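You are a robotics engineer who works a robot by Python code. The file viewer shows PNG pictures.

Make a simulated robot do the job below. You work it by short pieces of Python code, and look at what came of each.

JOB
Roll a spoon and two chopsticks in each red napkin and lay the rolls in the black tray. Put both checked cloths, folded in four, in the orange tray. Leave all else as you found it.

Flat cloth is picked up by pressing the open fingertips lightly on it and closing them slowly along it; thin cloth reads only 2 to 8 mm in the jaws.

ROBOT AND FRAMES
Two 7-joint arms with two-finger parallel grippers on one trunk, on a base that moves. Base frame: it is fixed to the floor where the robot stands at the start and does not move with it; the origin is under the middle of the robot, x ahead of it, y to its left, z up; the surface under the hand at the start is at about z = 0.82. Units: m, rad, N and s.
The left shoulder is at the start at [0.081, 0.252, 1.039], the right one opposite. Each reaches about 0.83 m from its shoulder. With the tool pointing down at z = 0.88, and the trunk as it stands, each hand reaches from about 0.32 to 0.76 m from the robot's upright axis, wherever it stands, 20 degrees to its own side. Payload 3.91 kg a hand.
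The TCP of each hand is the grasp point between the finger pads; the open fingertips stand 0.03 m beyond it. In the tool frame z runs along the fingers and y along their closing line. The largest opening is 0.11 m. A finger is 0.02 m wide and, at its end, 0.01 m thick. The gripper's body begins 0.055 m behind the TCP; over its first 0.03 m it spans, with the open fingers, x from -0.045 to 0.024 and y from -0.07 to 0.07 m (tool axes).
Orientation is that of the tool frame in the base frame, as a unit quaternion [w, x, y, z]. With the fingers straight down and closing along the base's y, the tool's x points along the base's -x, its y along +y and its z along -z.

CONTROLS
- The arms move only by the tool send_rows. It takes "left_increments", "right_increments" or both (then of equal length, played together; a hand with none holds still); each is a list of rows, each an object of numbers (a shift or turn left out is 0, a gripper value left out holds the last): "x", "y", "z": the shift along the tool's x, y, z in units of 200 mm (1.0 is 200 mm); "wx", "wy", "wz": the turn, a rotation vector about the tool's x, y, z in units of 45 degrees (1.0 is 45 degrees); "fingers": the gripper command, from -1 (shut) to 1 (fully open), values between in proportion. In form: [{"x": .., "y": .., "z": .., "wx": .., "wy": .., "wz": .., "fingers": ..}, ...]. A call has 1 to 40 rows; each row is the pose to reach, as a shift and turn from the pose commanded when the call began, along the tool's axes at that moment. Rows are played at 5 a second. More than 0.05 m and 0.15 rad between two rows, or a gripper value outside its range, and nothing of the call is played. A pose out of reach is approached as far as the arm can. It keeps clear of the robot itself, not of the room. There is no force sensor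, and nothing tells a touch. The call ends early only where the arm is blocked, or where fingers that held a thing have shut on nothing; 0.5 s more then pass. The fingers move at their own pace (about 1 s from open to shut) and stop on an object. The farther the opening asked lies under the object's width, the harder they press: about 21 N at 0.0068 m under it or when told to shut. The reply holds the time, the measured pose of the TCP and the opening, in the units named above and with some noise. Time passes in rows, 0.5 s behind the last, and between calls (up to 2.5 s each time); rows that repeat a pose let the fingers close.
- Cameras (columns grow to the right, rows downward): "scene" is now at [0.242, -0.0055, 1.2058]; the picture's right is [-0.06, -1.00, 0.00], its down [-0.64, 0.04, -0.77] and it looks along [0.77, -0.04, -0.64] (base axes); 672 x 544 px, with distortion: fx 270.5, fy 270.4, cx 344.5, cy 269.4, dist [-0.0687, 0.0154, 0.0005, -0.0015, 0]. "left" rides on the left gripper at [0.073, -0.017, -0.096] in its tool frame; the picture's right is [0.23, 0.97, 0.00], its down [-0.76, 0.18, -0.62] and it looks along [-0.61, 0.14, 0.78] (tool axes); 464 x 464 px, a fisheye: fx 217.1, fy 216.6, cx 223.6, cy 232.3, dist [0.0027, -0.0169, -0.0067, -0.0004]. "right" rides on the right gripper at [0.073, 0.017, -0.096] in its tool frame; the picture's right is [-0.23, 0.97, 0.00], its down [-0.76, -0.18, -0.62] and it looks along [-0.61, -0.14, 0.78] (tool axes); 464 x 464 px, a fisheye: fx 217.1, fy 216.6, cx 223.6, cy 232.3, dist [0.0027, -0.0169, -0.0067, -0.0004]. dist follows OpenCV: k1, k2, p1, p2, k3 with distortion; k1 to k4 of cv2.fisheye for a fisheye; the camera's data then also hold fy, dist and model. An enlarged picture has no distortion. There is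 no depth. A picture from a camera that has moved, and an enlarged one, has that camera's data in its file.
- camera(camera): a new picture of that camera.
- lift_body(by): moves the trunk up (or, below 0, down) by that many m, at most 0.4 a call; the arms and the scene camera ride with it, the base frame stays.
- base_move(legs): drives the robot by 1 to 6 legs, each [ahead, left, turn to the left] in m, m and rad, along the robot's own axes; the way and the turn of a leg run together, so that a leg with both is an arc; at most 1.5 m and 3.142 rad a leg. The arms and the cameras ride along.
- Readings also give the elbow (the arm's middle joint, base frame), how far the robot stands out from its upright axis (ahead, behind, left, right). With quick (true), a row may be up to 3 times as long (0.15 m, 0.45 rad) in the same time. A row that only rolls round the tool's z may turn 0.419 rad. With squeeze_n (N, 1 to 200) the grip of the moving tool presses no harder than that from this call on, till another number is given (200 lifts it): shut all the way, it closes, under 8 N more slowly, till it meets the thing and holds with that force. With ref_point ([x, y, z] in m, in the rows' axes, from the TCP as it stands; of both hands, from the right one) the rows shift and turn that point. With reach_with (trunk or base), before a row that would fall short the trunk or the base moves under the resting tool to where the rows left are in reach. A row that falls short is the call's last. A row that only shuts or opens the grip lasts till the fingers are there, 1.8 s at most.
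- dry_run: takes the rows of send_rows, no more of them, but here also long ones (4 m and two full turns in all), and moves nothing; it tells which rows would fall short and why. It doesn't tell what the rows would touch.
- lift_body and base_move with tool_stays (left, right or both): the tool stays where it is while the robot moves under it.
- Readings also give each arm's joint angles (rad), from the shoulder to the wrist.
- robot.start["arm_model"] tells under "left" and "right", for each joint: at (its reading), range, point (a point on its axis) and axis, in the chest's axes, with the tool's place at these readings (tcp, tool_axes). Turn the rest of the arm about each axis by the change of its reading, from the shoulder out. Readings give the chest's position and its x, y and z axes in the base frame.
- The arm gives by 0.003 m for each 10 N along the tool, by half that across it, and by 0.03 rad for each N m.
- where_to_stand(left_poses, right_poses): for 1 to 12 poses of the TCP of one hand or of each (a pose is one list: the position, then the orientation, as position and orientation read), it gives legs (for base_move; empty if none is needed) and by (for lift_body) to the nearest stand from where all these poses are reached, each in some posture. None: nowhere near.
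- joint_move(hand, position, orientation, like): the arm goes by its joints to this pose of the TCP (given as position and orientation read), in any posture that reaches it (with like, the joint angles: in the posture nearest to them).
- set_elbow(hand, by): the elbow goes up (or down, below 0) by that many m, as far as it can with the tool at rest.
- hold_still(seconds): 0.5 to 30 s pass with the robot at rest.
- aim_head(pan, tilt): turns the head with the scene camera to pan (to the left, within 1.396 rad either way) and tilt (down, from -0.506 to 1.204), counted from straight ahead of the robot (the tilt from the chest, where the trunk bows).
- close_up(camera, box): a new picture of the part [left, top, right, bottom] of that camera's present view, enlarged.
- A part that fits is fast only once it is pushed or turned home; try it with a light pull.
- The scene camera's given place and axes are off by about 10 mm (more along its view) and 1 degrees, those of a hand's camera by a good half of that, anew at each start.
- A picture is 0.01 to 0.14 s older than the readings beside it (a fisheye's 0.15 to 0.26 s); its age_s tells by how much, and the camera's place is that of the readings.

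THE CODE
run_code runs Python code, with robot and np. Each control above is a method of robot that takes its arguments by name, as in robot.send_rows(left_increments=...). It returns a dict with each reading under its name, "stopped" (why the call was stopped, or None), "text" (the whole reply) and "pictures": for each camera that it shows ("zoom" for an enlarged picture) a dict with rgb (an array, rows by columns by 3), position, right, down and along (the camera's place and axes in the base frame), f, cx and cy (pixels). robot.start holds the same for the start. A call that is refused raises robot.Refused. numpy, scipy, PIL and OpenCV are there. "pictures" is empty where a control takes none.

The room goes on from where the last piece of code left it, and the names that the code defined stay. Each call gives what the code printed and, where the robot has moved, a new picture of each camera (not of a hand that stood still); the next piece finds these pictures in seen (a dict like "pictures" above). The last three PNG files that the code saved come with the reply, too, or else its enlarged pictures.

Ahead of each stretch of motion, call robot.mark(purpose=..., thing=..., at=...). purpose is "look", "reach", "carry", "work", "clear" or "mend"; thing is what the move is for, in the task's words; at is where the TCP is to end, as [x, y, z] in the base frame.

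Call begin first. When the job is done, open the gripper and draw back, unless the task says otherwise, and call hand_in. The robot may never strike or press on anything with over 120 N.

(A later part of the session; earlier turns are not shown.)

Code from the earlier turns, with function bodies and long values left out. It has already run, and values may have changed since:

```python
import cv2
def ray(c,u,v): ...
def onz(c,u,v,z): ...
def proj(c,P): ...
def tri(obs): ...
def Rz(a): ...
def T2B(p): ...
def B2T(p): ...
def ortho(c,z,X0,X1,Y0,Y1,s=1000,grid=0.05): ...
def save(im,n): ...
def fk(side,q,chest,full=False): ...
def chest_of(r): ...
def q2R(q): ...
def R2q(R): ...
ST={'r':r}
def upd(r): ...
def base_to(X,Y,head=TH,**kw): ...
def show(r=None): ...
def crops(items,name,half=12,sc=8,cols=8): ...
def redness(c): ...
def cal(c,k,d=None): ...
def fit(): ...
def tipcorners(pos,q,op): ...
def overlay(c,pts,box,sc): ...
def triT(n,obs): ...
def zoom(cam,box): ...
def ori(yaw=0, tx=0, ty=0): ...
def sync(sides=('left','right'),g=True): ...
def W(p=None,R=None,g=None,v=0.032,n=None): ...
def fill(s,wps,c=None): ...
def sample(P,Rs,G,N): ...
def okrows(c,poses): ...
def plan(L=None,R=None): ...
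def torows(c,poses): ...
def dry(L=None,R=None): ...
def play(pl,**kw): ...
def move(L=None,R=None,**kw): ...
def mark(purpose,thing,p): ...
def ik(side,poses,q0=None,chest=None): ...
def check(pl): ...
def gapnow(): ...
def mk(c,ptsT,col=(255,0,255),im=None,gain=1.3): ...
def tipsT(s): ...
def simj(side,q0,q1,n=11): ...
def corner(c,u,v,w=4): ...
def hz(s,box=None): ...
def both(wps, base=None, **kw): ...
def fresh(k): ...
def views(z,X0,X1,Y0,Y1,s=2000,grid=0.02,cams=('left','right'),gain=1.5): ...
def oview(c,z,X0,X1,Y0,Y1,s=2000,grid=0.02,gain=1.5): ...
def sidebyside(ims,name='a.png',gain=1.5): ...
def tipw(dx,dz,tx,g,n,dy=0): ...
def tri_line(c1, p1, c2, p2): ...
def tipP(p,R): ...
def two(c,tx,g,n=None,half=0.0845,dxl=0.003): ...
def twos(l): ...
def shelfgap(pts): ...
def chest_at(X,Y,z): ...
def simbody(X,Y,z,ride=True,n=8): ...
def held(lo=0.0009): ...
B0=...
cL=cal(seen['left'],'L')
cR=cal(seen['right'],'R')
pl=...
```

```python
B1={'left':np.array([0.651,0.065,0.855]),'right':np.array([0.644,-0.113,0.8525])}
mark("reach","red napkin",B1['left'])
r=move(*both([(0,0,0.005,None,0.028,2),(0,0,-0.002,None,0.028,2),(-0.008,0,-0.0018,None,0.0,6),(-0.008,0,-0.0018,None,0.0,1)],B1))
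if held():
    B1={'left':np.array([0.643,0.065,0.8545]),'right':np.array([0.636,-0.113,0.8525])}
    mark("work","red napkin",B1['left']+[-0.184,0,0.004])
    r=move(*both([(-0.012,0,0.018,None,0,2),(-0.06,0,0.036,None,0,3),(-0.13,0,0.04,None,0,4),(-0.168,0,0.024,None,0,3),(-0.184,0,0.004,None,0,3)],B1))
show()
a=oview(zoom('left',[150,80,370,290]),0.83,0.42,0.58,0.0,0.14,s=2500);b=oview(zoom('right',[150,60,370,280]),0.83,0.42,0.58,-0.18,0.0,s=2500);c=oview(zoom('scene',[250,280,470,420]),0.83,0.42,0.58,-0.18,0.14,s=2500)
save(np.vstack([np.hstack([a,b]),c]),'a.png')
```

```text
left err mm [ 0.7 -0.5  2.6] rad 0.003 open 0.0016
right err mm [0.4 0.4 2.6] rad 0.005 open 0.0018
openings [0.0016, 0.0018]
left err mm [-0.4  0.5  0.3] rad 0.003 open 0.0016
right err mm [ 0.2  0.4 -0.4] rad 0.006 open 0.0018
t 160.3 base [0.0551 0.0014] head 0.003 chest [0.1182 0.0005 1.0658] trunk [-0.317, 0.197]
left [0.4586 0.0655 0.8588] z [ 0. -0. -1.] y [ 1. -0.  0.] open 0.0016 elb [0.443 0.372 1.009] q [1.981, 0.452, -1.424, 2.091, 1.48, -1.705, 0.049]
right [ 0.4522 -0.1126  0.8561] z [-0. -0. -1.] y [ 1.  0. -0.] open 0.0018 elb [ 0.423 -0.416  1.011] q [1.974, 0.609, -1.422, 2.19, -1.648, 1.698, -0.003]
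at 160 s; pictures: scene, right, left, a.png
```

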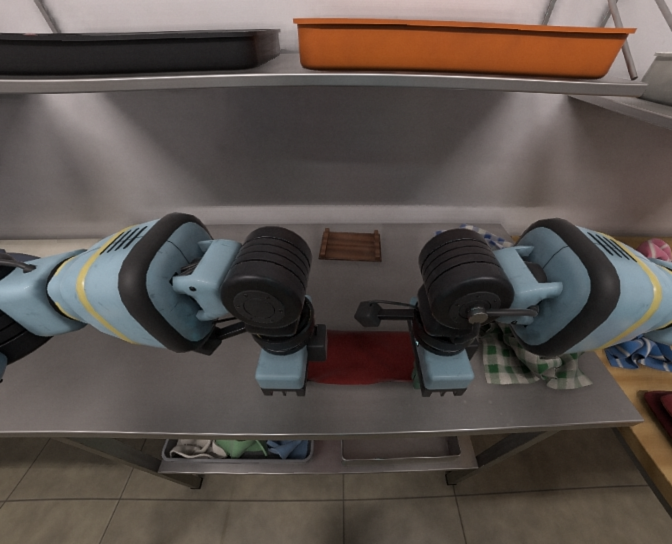

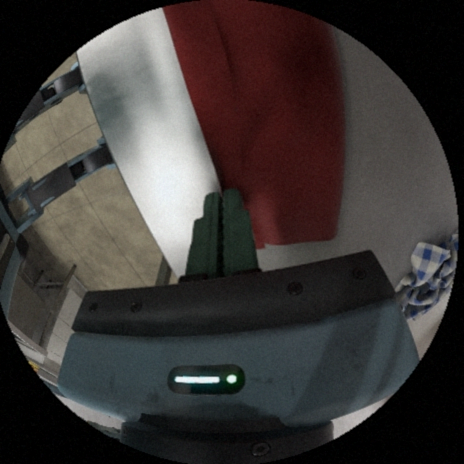

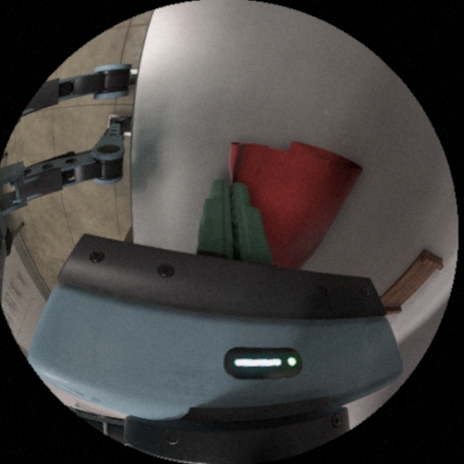

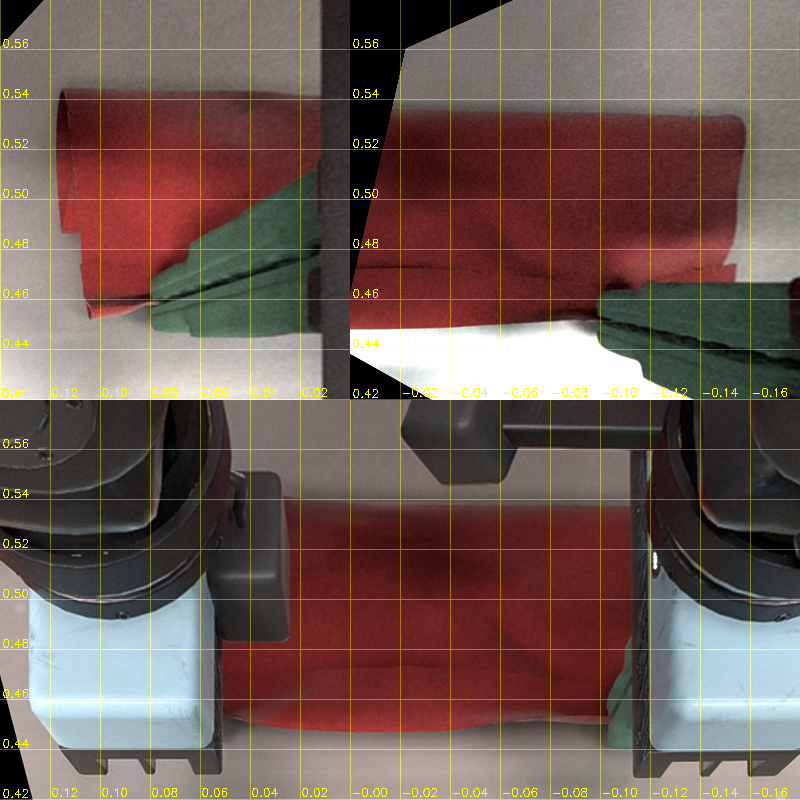

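```python
B2={'left':np.array([0.513,0.061,0.854]),'right':np.array([0.506,-0.108,0.8525])}
mark("reach","red napkin roll",B2['left'])
r=move(*both([(-0.064,0,0.004,None,0.022,3),(-0.058,0,0.03,None,0.04,2),(-0.005,0,0.032,None,0.073,3),(0,0,0.0014,None,0.073,4)],B2))
r=move(*both([(0,0,0.0014,None,0.01,8),(0,0,0.0014,None,0.0,2)],B2),squeeze_n=10);show()
sidebyside([hz('left',[150,100,320,260])['rgb'],hz('right',[130,60,350,280])['rgb'],zoom('scene',[250,280,470,420])['rgb']])
```

```text
left err mm [0.3 0.5 0.2] rad 0.006 open 0.0727
right err mm [0.1 0.2 0.1] rad 0.002 open 0.0734
left err mm [-0.   0.   0.7] rad 0.005 open 0.0103
right err mm [-0.3  0.5  0.4] rad 0.005 open 0.011
t 169.1 base [0.0551 0.0014] head 0.003 chest [0.1183 0.0006 1.0649] trunk [-0.317, 0.197]
left [0.513  0.061  0.8561] z [-0. -0. -1.] y [ 1.   -0.01 -0.  ] open 0.0103 elb [0.448 0.36  1.008] q [1.979, 0.415, -1.408, 1.89, 1.459, -1.705, -0.124]
right [ 0.5057 -0.1075  0.8543] z [-0. -0. -1.] y [ 1.   -0.01 -0.  ] open 0.011 elb [ 0.429 -0.405  1.013] q [1.99, 0.569, -1.424, 1.998, -1.662, 1.682, -0.148]
at 169 s; pictures: scene, right, left, a.png
```

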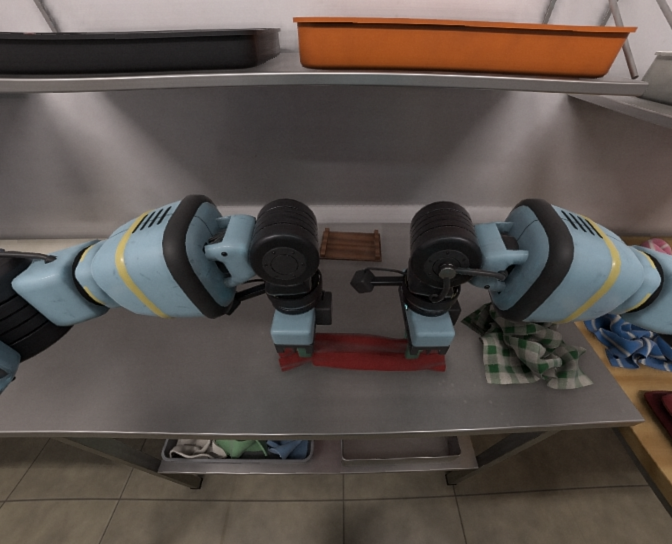

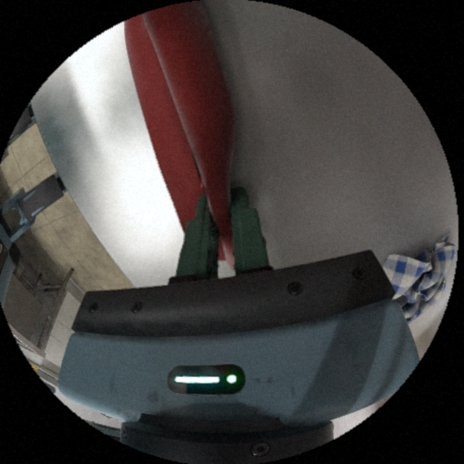

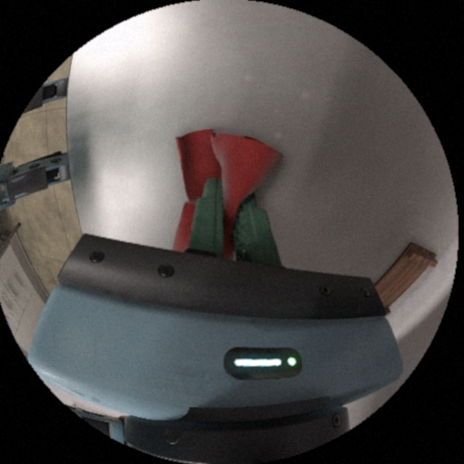

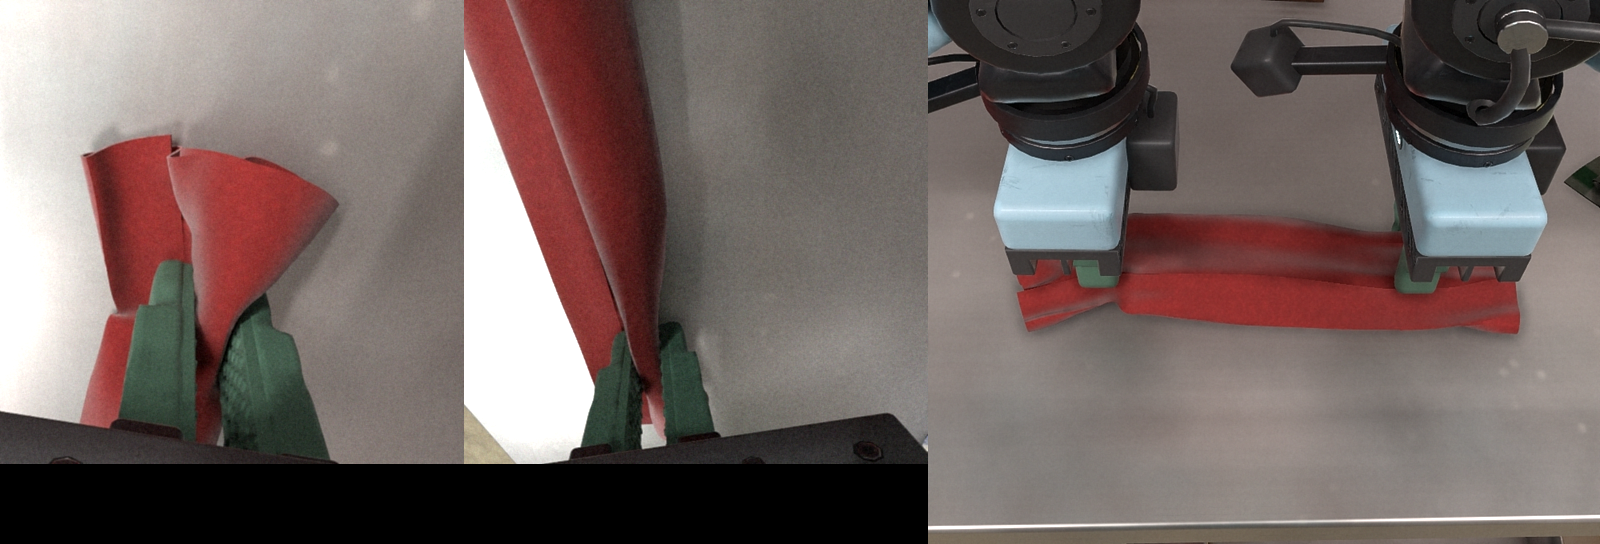

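```python
mark("carry","red napkin roll",B2['left']+[0,0,0.065])
r=move(*both([(0.012,0,0.035,None,0,3),(0.015,0,0.065,None,0,2)],B2));show();gapnow()
sidebyside([hz('left',[150,100,320,260])['rgb'],hz('right',[130,60,350,280])['rgb'],zoom('scene',[250,250,470,390])['rgb']])
```

```text
left err mm [-0.3 -0.3 -0.2] rad 0.007 open 0.0101
right err mm [-0.6  0.3 -0.2] rad 0.006 open 0.0104
t 170.9 base [0.0551 0.0014] head 0.003 chest [0.1183 0.0006 1.065 ] trunk [-0.317, 0.197]
left [0.5277 0.0607 0.9188] z [-0.  0. -1.] y [ 1.   -0.01 -0.  ] open 0.0101 elb [0.453 0.353 1.043] q [2.086, 0.391, -1.34, 1.819, 1.574, -1.787, -0.157]
right [ 0.5204 -0.1077  0.9173] z [ 0. -0. -1.] y [ 1.   -0.01  0.  ] open 0.0104 elb [ 0.435 -0.399  1.054] q [2.124, 0.55, -1.386, 1.93, -1.525, 1.742, -0.18]
shelf gaps [np.float64(0.053), np.float64(0.06)]
at 171 s; pictures: scene, right, left, a.png
```

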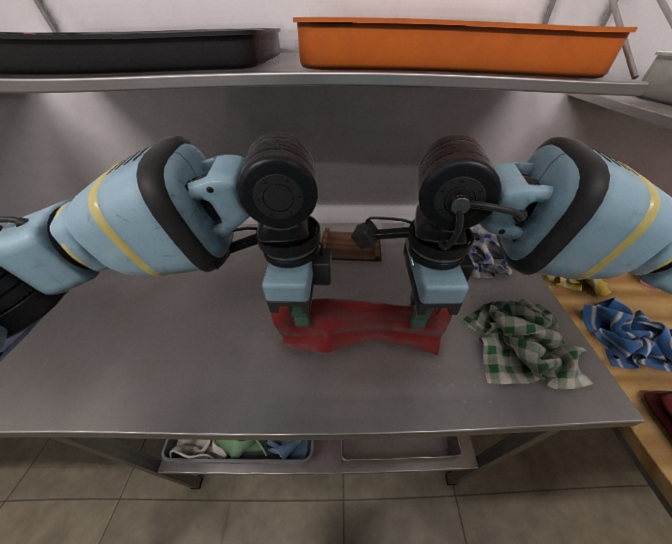

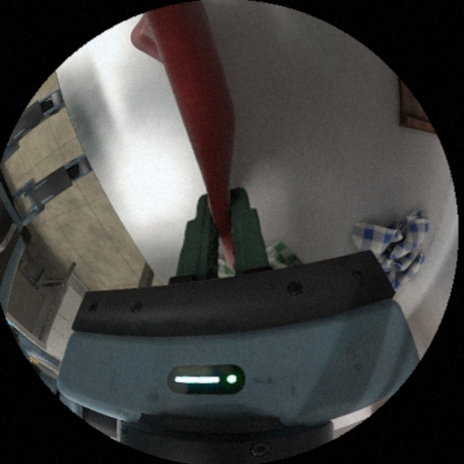

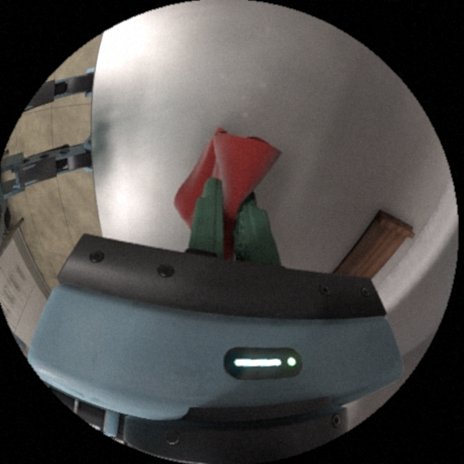

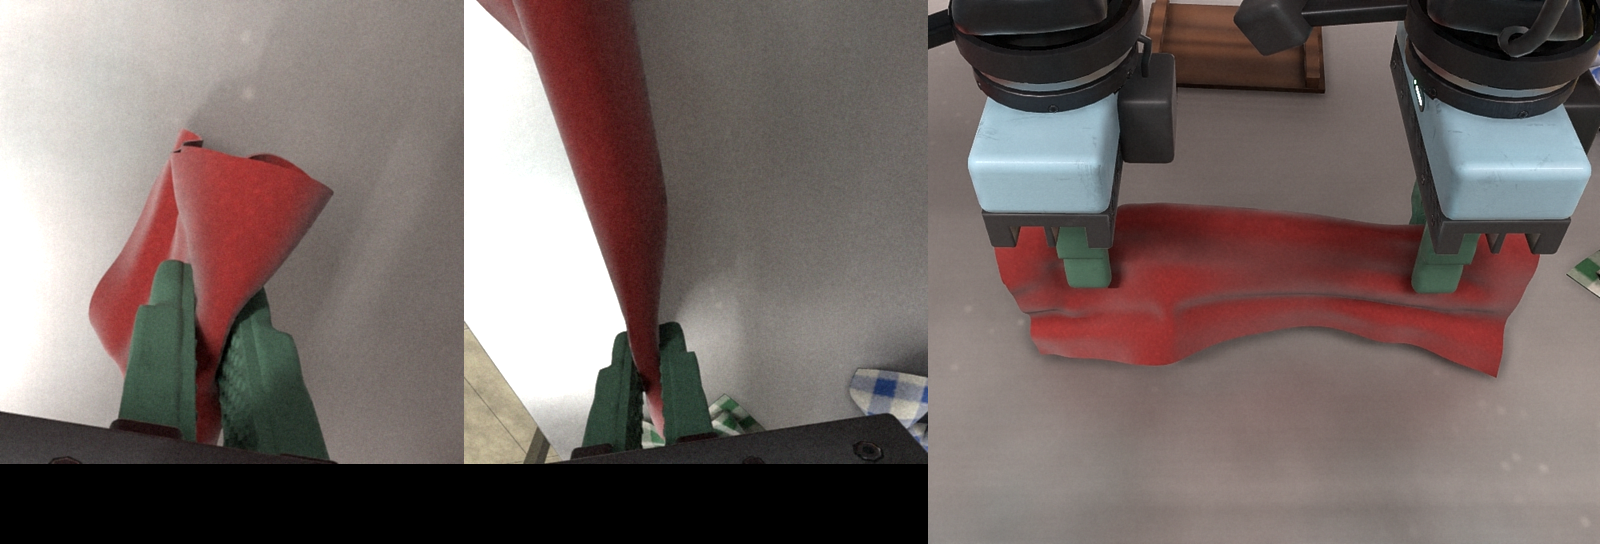

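```python
mark("carry","red napkin roll",[0.80,0.355,1.29])
yc=-0.0235
pl=dry(*twos([([0.485,yc,0.925],0,0,3)]));r=play(pl)
simbody(0.055,0.0,1.255,True)
r=upd(robot.lift_body(by=0.19));sync();show()
pl=dry(*twos([([0.485,0.0,1.21],12,0),([0.535,0.02,1.278],22,0)]));check(pl);r=play(pl)
r=base_to(0.168,0.25);sync();show()
pl=dry(*twos([([0.77,0.270,1.275],25,0),([0.812,0.270,1.25],25,0)]));check(pl);r=play(pl);show()
sidebyside([zoom('scene',[210,100,450,260])['rgb'],zoom('left',[60,40,330,270])['rgb'],zoom('right',[70,20,330,280])['rgb']])
```

```text
3 rows: every row is in reach
left err mm [-0.2 -0.3 -1.3] rad 0.002 open 0.0101
right err mm [-0.  -0.3 -0.8] rad 0.005 open 0.0103
left gaps [0.075 0.074 0.076 0.08  0.082 0.089 0.1   0.11 ] q [ 1.91  0.38 -1.54  1.68  1.74 -1.65 -0.26] err 0.000 elbow [0.38 0.35 1.31]
right gaps [0.084 0.083 0.084 0.083 0.085 0.091 0.102 0.112] q [ 1.92  0.52 -1.56  1.78 -1.39  1.64 -0.31] err 0.000 elbow [ 0.36 -0.39  1.31]
t 175.2 base [0.0552 0.0015] head 0.003 chest [0.0472 0.0004 1.2573] trunk [-0.507, 0.007]
left [0.4892 0.061  1.145 ] z [ 0.  0. -1.] y [ 1. -0.  0.] open 0.0099 elb [0.389 0.337 1.239] q [1.648, 0.339, -1.229, 1.686, 1.532, -1.894, -0.244]
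right [ 0.4859 -0.107   1.1434] z [-0. -0. -1.] y [ 1.  0. -0.] open 0.0103 elb [ 0.373 -0.384  1.258] q [1.714, 0.497, -1.318, 1.778, -1.527, 1.817, -0.283]
7 rows: every row is in reach
left ik err 0.0000 shelf gap min 0.123 at row 0 end q [ 1.93  0.41 -1.12  1.67  1.43 -1.96 -0.38] elbow [0.374 0.36  1.33 ]
right ik err 0.0000 shelf gap min 0.125 at row 0 end q [ 2.01  0.34 -1.24  1.62 -1.65  1.87 -0.31] elbow [ 0.375 -0.335  1.355]
left err mm [-1.4  0.4  1.4] rad 0.004 open 0.0099
right err mm [-1.2  0.6  2.3] rad 0.001 open 0.0101
t 187.5 base [0.1707 0.2495] head 0.002 chest [0.1601 0.2487 1.257 ] trunk [-0.507, 0.007]
left [0.6392 0.3507 1.3091] z [ 0.38 -0.   -0.93] y [ 0.93 -0.    0.38] open 0.0099 elb [0.469 0.622 1.372] q [2.091, 0.461, -1.34, 1.67, 1.573, -1.787, -0.363]
right [0.6354 0.1813 1.3082] z [ 0.38  0.   -0.93] y [ 0.93 -0.01  0.38] open 0.0097 elb [ 0.471 -0.096  1.388] q [2.14, 0.37, -1.403, 1.62, -1.534, 1.745, -0.309]
6 rows: every row is in reach
left ik err 0.0000 shelf gap min 0.085 at row 5 end q [ 2.01  0.21 -1.43  0.97  1.39 -1.57 -0.82] elbow [0.497 0.541 1.351]
right ik err 0.0000 shelf gap min 0.088 at row 5 end q [ 2.04  0.1  -1.49  0.88 -1.7   1.54 -0.79] elbow [ 0.496 -0.008  1.36 ]
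left err mm [ 0.8 -0.   0. ] rad 0.007 open 0.0099
right err mm [1.2 1.1 0.3] rad 0.003 open 0.0095
t 189.3 base [0.1708 0.2497] head 0.002 chest [0.1603 0.2492 1.2574] trunk [-0.507, 0.007]
left [0.8031 0.3545 1.2787] z [ 0.42 -0.01 -0.91] y [ 0.91 -0.    0.42] open 0.0099 elb [0.498 0.54  1.351] q [2.005, 0.211, -1.426, 0.96, 1.389, -1.574, -0.834]
right [0.8005 0.1866 1.2775] z [ 0.42  0.   -0.91] y [ 0.91 -0.    0.42] open 0.0095 elb [ 0.496 -0.006  1.36 ] q [2.037, 0.098, -1.492, 0.873, -1.705, 1.543, -0.798]
at 190 s; pictures: scene, right, left, a.png
```

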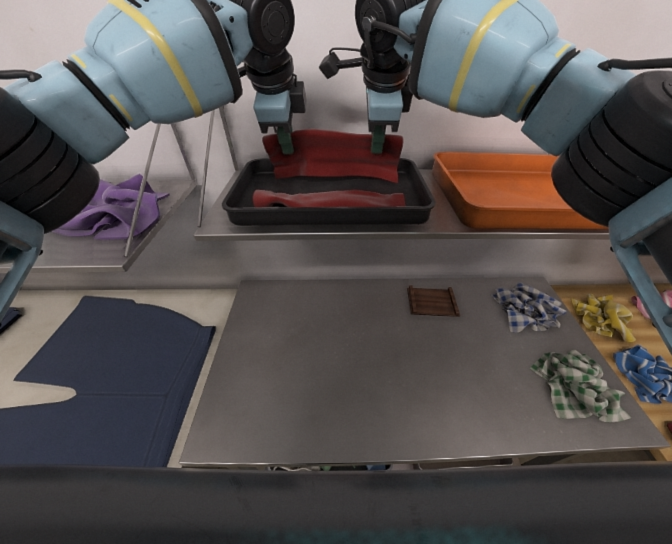

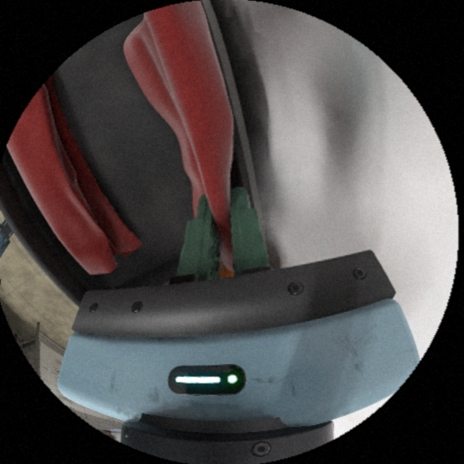

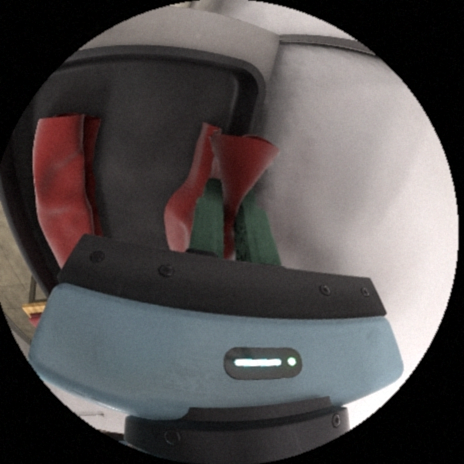

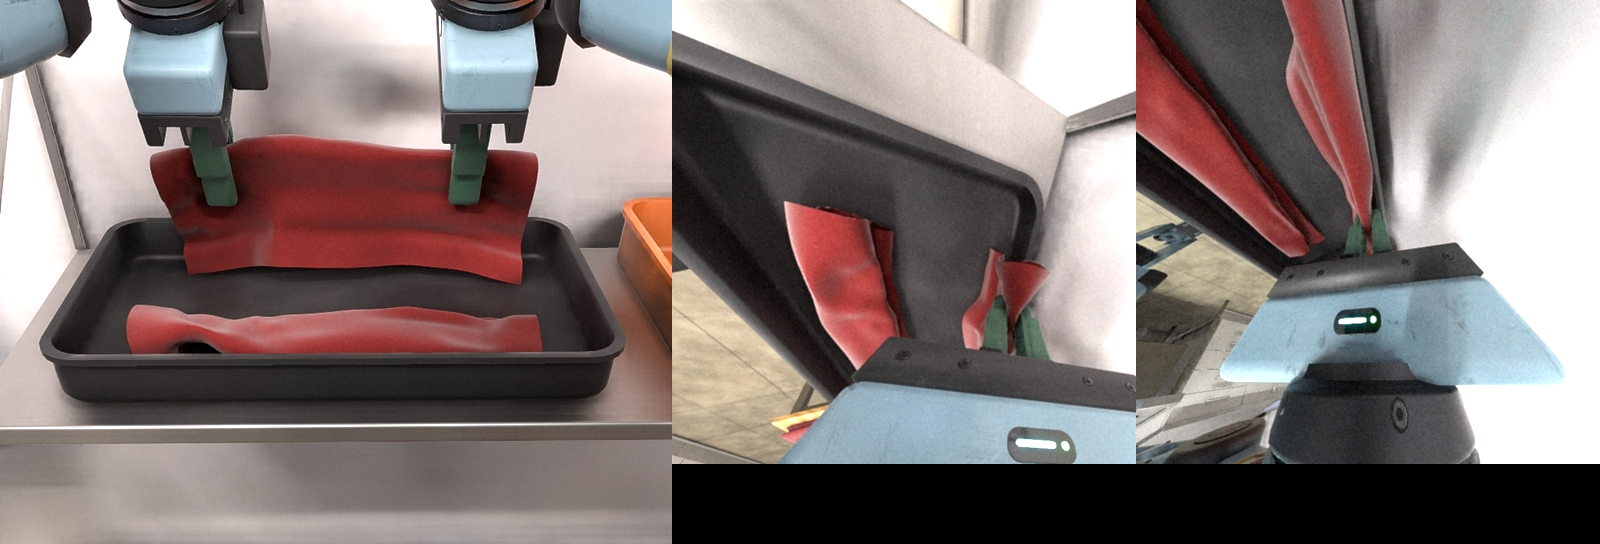

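```python
mark("carry","red napkin roll",[0.762,0.355,1.222])
wl=twos([([0.813,0.270,1.228],22,0,2),([0.802,0.270,1.206],18,0,3),([0.783,0.270,1.196],13,0,2),([0.763,0.270,1.191],8,0,3)])
pl=dry(*wl);check(pl);r=play(pl);show()
sidebyside([hz('left',[150,100,320,260])['rgb'],hz('right',[130,60,350,280])['rgb'],zoom('scene',[210,130,450,260])['rgb']])
```

```text
10 rows: every row is in reach
left ik err 0.0002 shelf gap min 0.064 at row 9 end q [ 1.93  0.21 -1.42  0.97  1.53 -1.74 -0.81] elbow [0.505 0.541 1.326]
right ik err 0.0002 shelf gap min 0.077 at row 2 end q [ 1.95  0.1  -1.47  0.89 -1.57  1.71 -0.79] elbow [ 0.504 -0.008  1.334]
left err mm [-0.1 -0.1  1.1] rad 0.011 open 0.0092
right err mm [0.3 0.9 0.4] rad 0.009 open 0.0101
t 192.1 base [0.1708 0.2497] head 0.002 chest [0.1596 0.2488 1.2575] trunk [-0.507, 0.007]
left [0.7617 0.3544 1.2233] z [ 0.15 -0.01 -0.99] y [ 0.99 -0.01  0.15] open 0.0092 elb [0.505 0.542 1.323] q [1.916, 0.213, -1.393, 0.97, 1.506, -1.749, -0.819]
right [0.7591 0.1864 1.2211] z [ 0.15  0.   -0.99] y [ 0.99 -0.    0.15] open 0.0101 elb [ 0.504 -0.009  1.334] q [1.953, 0.105, -1.473, 0.888, -1.573, 1.703, -0.78]
at 192 s; pictures: scene, right, left, a.png
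```

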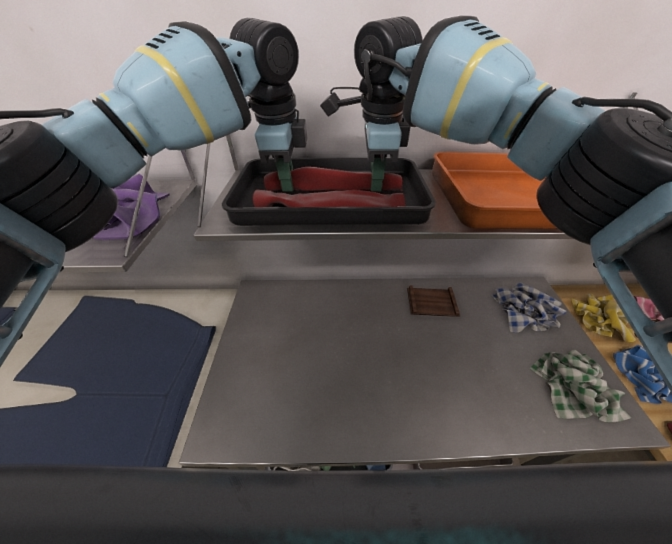

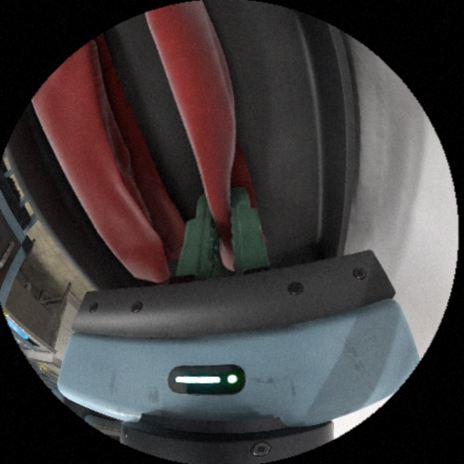

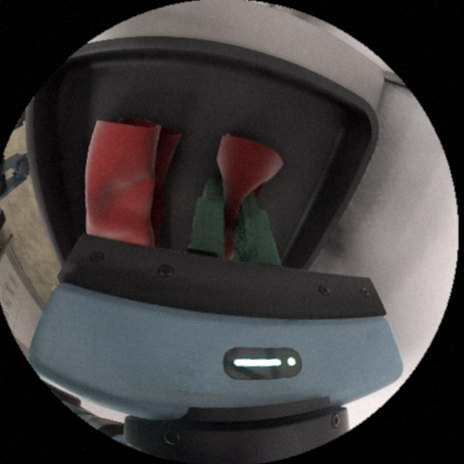

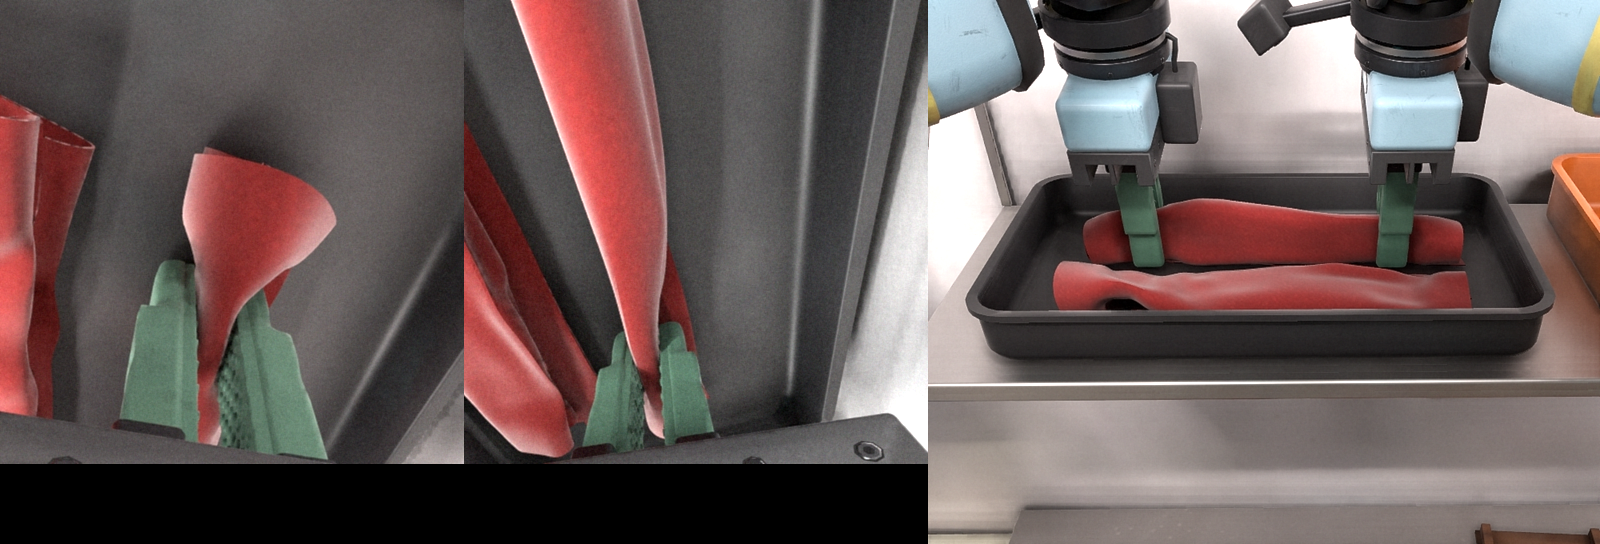

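```python
sidebyside([cv2.resize(zoom('left',[88,100,188,180])['rgb'],None,fx=1.5,fy=1.5),cv2.resize(zoom('right',[110,200,200,290])['rgb'],None,fx=1.5,fy=1.5)],gain=1.7)
```

```text
at 195 s; pictures: a.png
```

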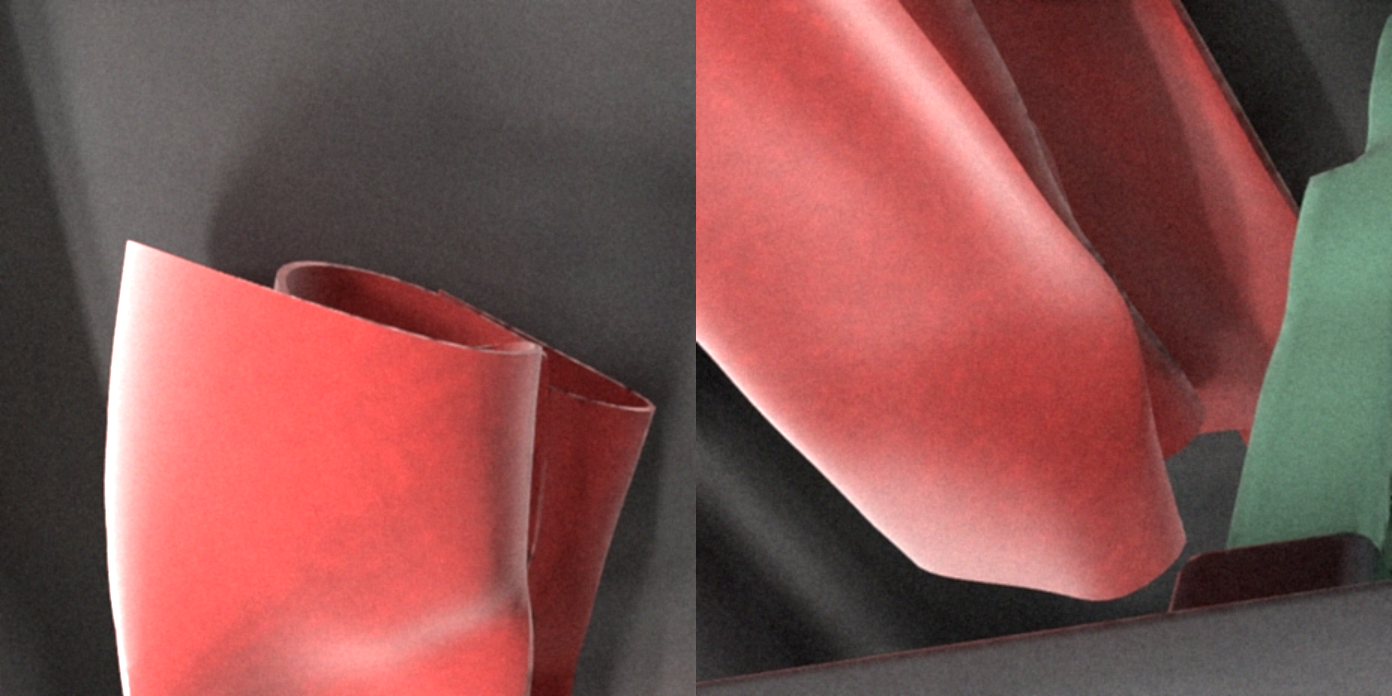

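```python
mark("clear","red napkin roll",[0.66,0.355,1.30])
wl=twos([([0.763,0.270,1.193],8,0.012,1),([0.781,0.270,1.195],11,0.046,4),([0.792,0.270,1.216],15,0.048,3),([0.795,0.270,1.248],20,0.048,2),([0.73,0.270,1.268],15,0.048,3)])
pl=dry(*wl);check(pl);r=play(pl,squeeze_n=200);show()
sidebyside([zoom('left',[130,80,370,280])['rgb'],zoom('right',[130,30,370,280])['rgb'],zoom('scene',[210,130,450,260])['rgb']])
```

```text
13 rows: every row is in reach
left ik err 0.0002 shelf gap min 0.063 at row 0 end q [ 2.03  0.29 -1.35  1.18  1.52 -1.81 -0.68] elbow [0.49  0.568 1.36 ]
right ik err 0.0002 shelf gap min 0.079 at row 6 end q [ 2.08  0.19 -1.43  1.11 -1.56  1.75 -0.64] elbow [ 0.489 -0.038  1.374]
left err mm [-0.1  0.5 -0.4] rad 0.005 open 0.0463
right err mm [-0.1  0.2  0.1] rad 0.007 open 0.0491
t 198.3 base [0.1708 0.2497] head 0.002 chest [0.1605 0.2488 1.2568] trunk [-0.507, 0.007]
left [0.7251 0.355  1.2981] z [ 0.26  0.   -0.96] y [0.96 0.   0.26] open 0.0463 elb [0.489 0.57  1.363] q [2.051, 0.3, -1.377, 1.192, 1.545, -1.785, -0.674]
right [0.7221 0.1857 1.2971] z [ 0.26 -0.   -0.96] y [0.96 0.   0.26] open 0.0491 elb [ 0.49  -0.039  1.374] q [2.084, 0.194, -1.433, 1.121, -1.56, 1.751, -0.641]
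at 198 s; pictures: scene, right, left, a.png
```

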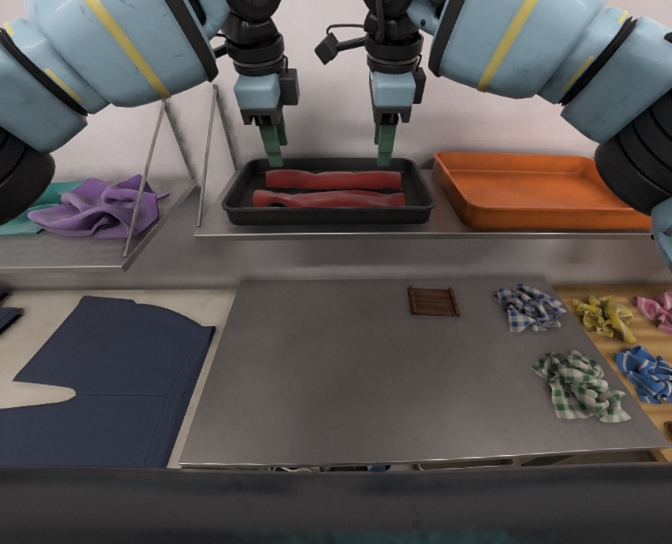

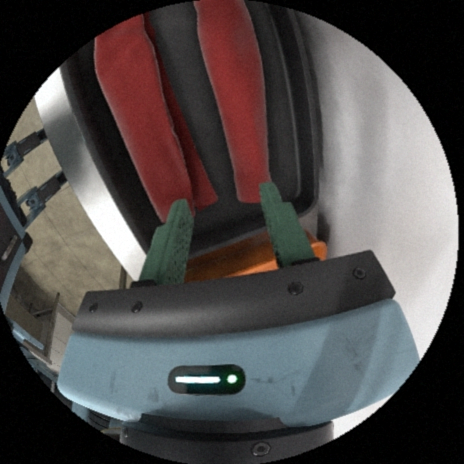

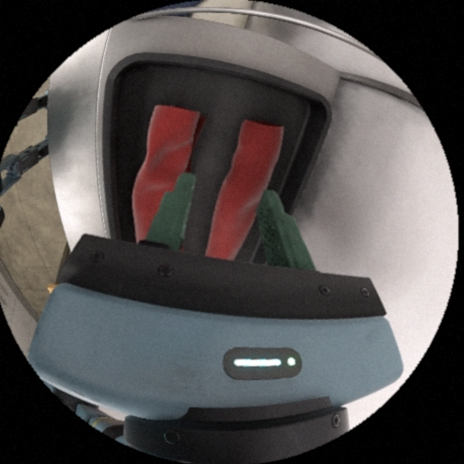

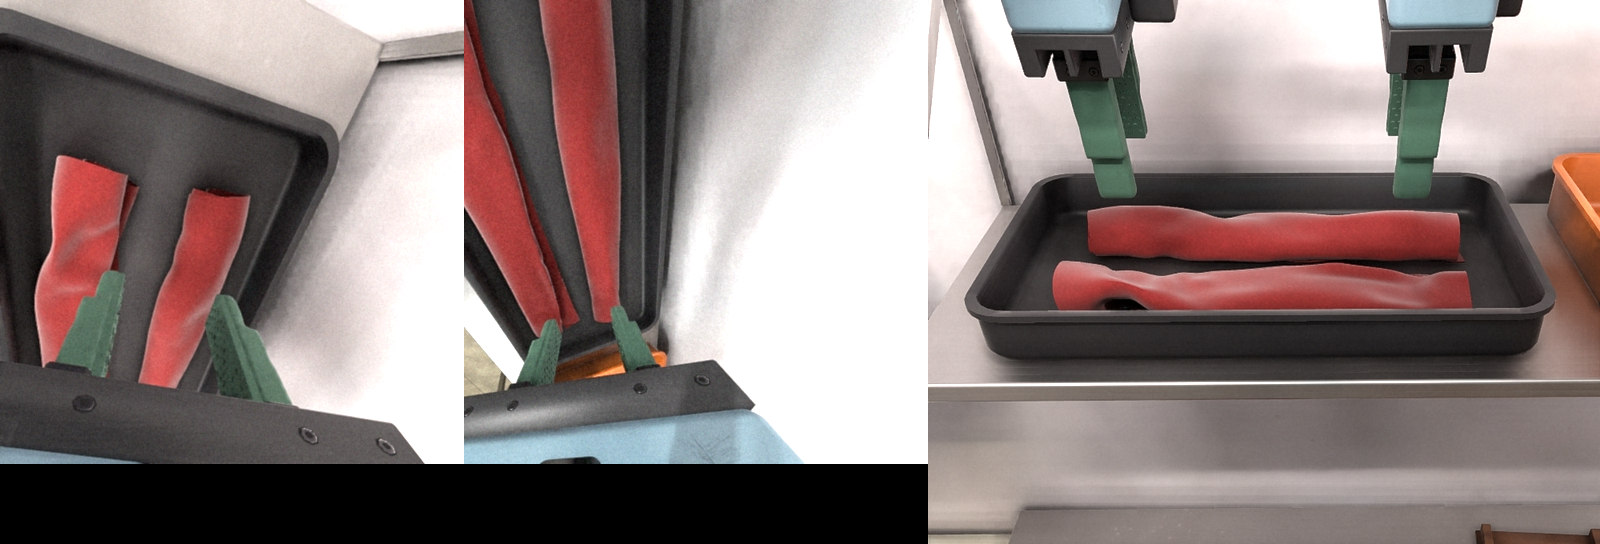

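```python
S8=seen['scene'];cS8=cal(S8,'S')
sidebyside([zoom('scene',[240,160,340,230])['rgb']],'a.png',2.2)
Zg=zoom('scene',[520,335,640,435]);Zb_=zoom('scene',[480,265,585,350])
sidebyside([Zg['rgb'],Zb_['rgb']],'b.png',1.4)
```

```text
at 198 s; pictures: a.png, b.png
```

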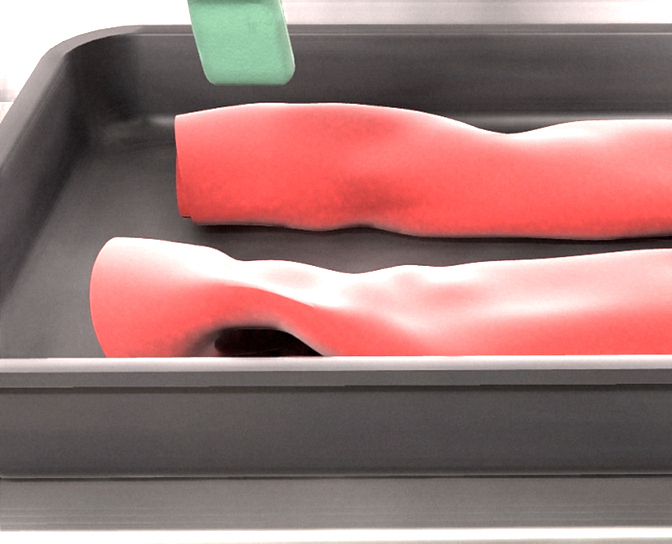

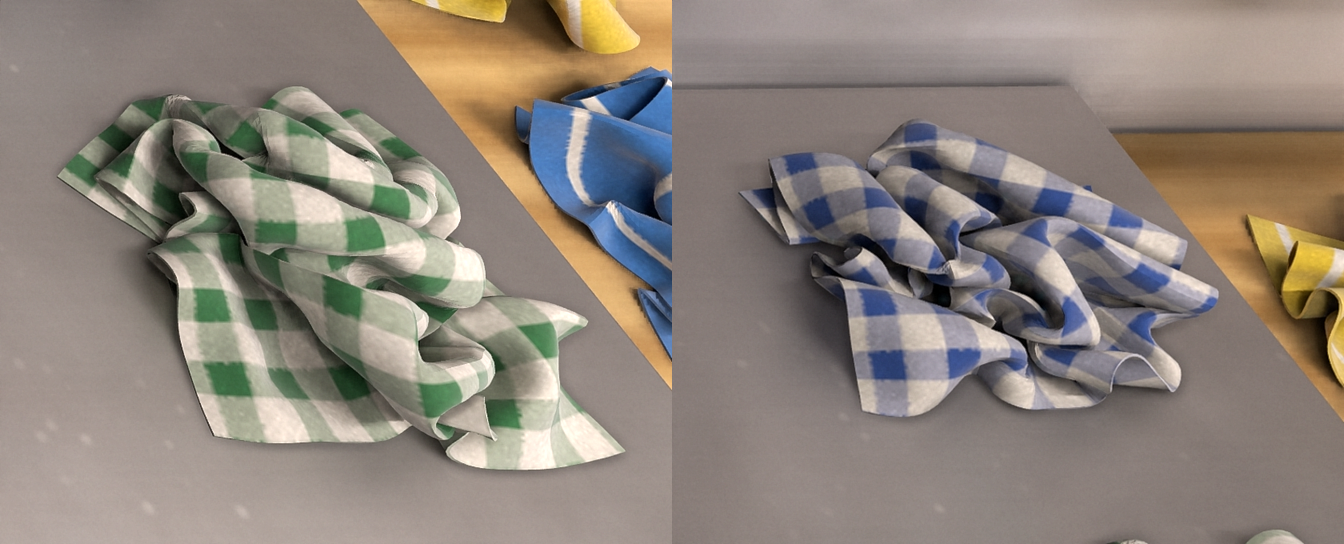

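```python
mark("reach","green checked cloth",[0.61,-0.16,1.30])
r=base_to(0.055,-0.10);sync();show()
S9=fresh('scene')
Zg=zoom('scene',[390,300,530,410]);Zb_=zoom('scene',[375,240,495,330]);Zsh=zoom('scene',[440,60,672,280])
```

```text
t 202.0 base [ 0.057  -0.0977] head -0.006 chest [ 0.0431 -0.0978  1.2567] trunk [-0.507, 0.007]
left [0.6084 0.006  1.2979] z [ 0.26 -0.   -0.97] y [ 0.97 -0.    0.26] open 0.0463 elb [0.373 0.221 1.363] q [2.049, 0.298, -1.377, 1.185, 1.546, -1.789, -0.677]
right [ 0.605  -0.163   1.2971] z [ 0.26 -0.   -0.97] y [ 0.97 -0.    0.26] open 0.0491 elb [ 0.372 -0.387  1.374] q [2.082, 0.192, -1.433, 1.117, -1.559, 1.752, -0.644]
at 202 s; pictures: scene, right, left, 226_zoom.png, 227_zoom.png, 228_zoom.png
```

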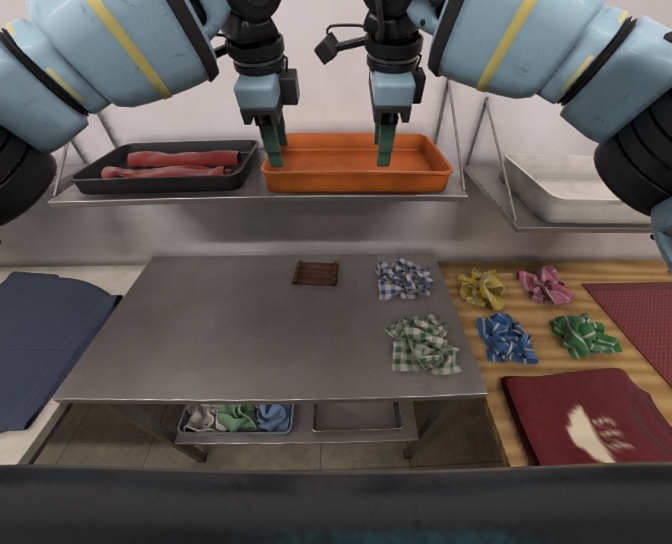

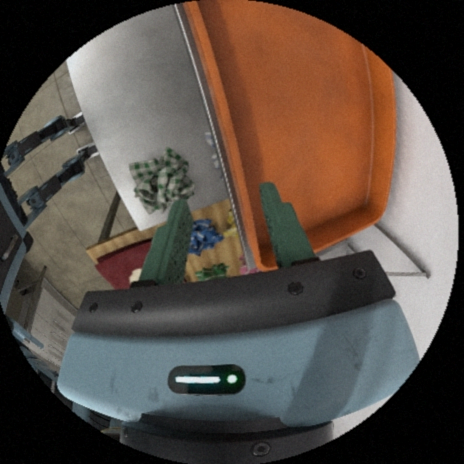

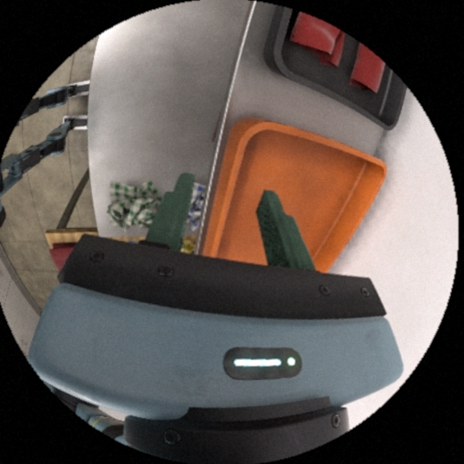

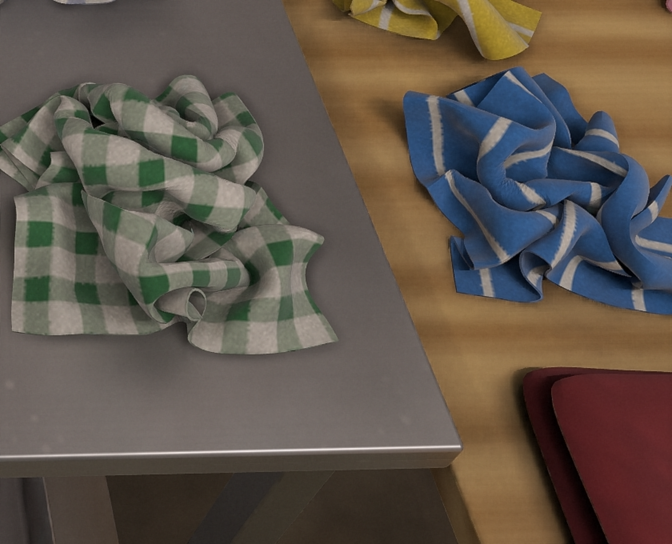

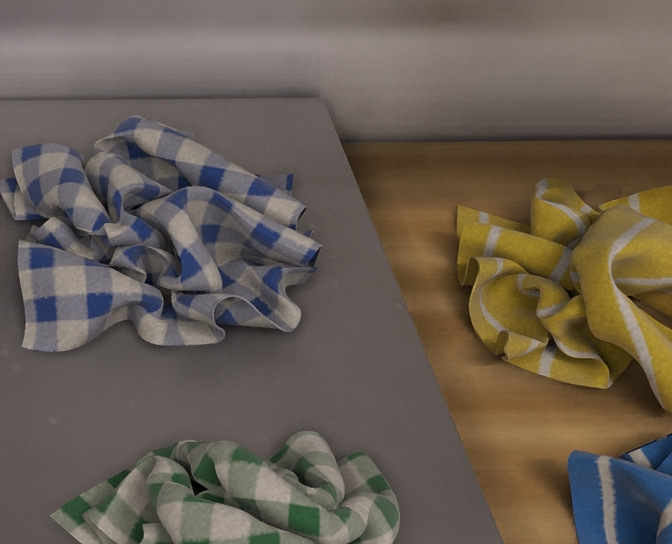

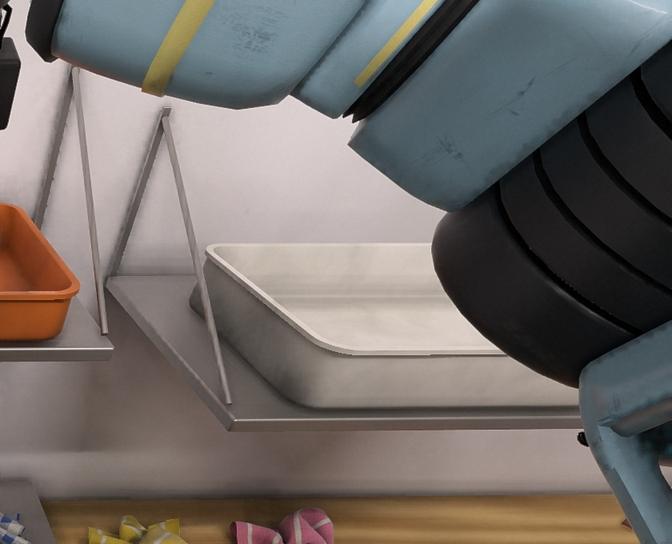

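```python
def onX(c,u,v,X):
    o,w=ray(c,u,v);o=B2T(o);w=B2T(w);return o+w*(X-o[0])/w[0]
pb=onX(Zsh,106,279,0.861);print('right shelf back',pb,'front',B2T(onz(Zsh,232,420,pb[2])),'main right',B2T(onz(Zsh,112,348,1.176)))
print('table FR',B2T(onz(Zg,461,448,0.821)),'wood',B2T(onz(Zg,440,468,0.78)))
gNL=B2T(onz(Zg,12,331,0.822));gNR=B2T(onz(Zg,338,340,0.822));print(gNL,gNR)
for n,(u,v) in dict(NL=(24,348),FL=(0,180),FR=(293,174),NR=(322,246)).items(): print('blue',n,B2T(onz(Zb_,u,v,0.823)))
Zg=zoom('scene',[375,305,475,385])
a=oview(Zg,0.824,0.42,0.65,-0.43,-0.18,s=3000);b=oview(zoom('right',[115,130,215,230]),0.824,0.42,0.65,-0.43,-0.18,s=3000)
sidebyside([a,b],gain=1);save(Zg['rgb'],'b.png')
```

```text
right shelf back [ 0.861  -0.4295  1.1405] front [ 0.5789 -0.4393  1.1405] main right [ 0.6331 -0.3469  1.176 ]
table FR [ 0.3899 -0.4304  0.821 ] wood [ 0.3956 -0.4377  0.78  ]
[ 0.4491 -0.2198  0.822 ] [ 0.4437 -0.3878  0.822 ]
blue NL [ 0.6665 -0.2101  0.823 ]
blue FL [ 0.7973 -0.2087  0.823 ]
blue FR [ 0.8025 -0.3866  0.823 ]
blue NR [ 0.7422 -0.3893  0.823 ]
at 202 s; pictures: a.png, b.png
```

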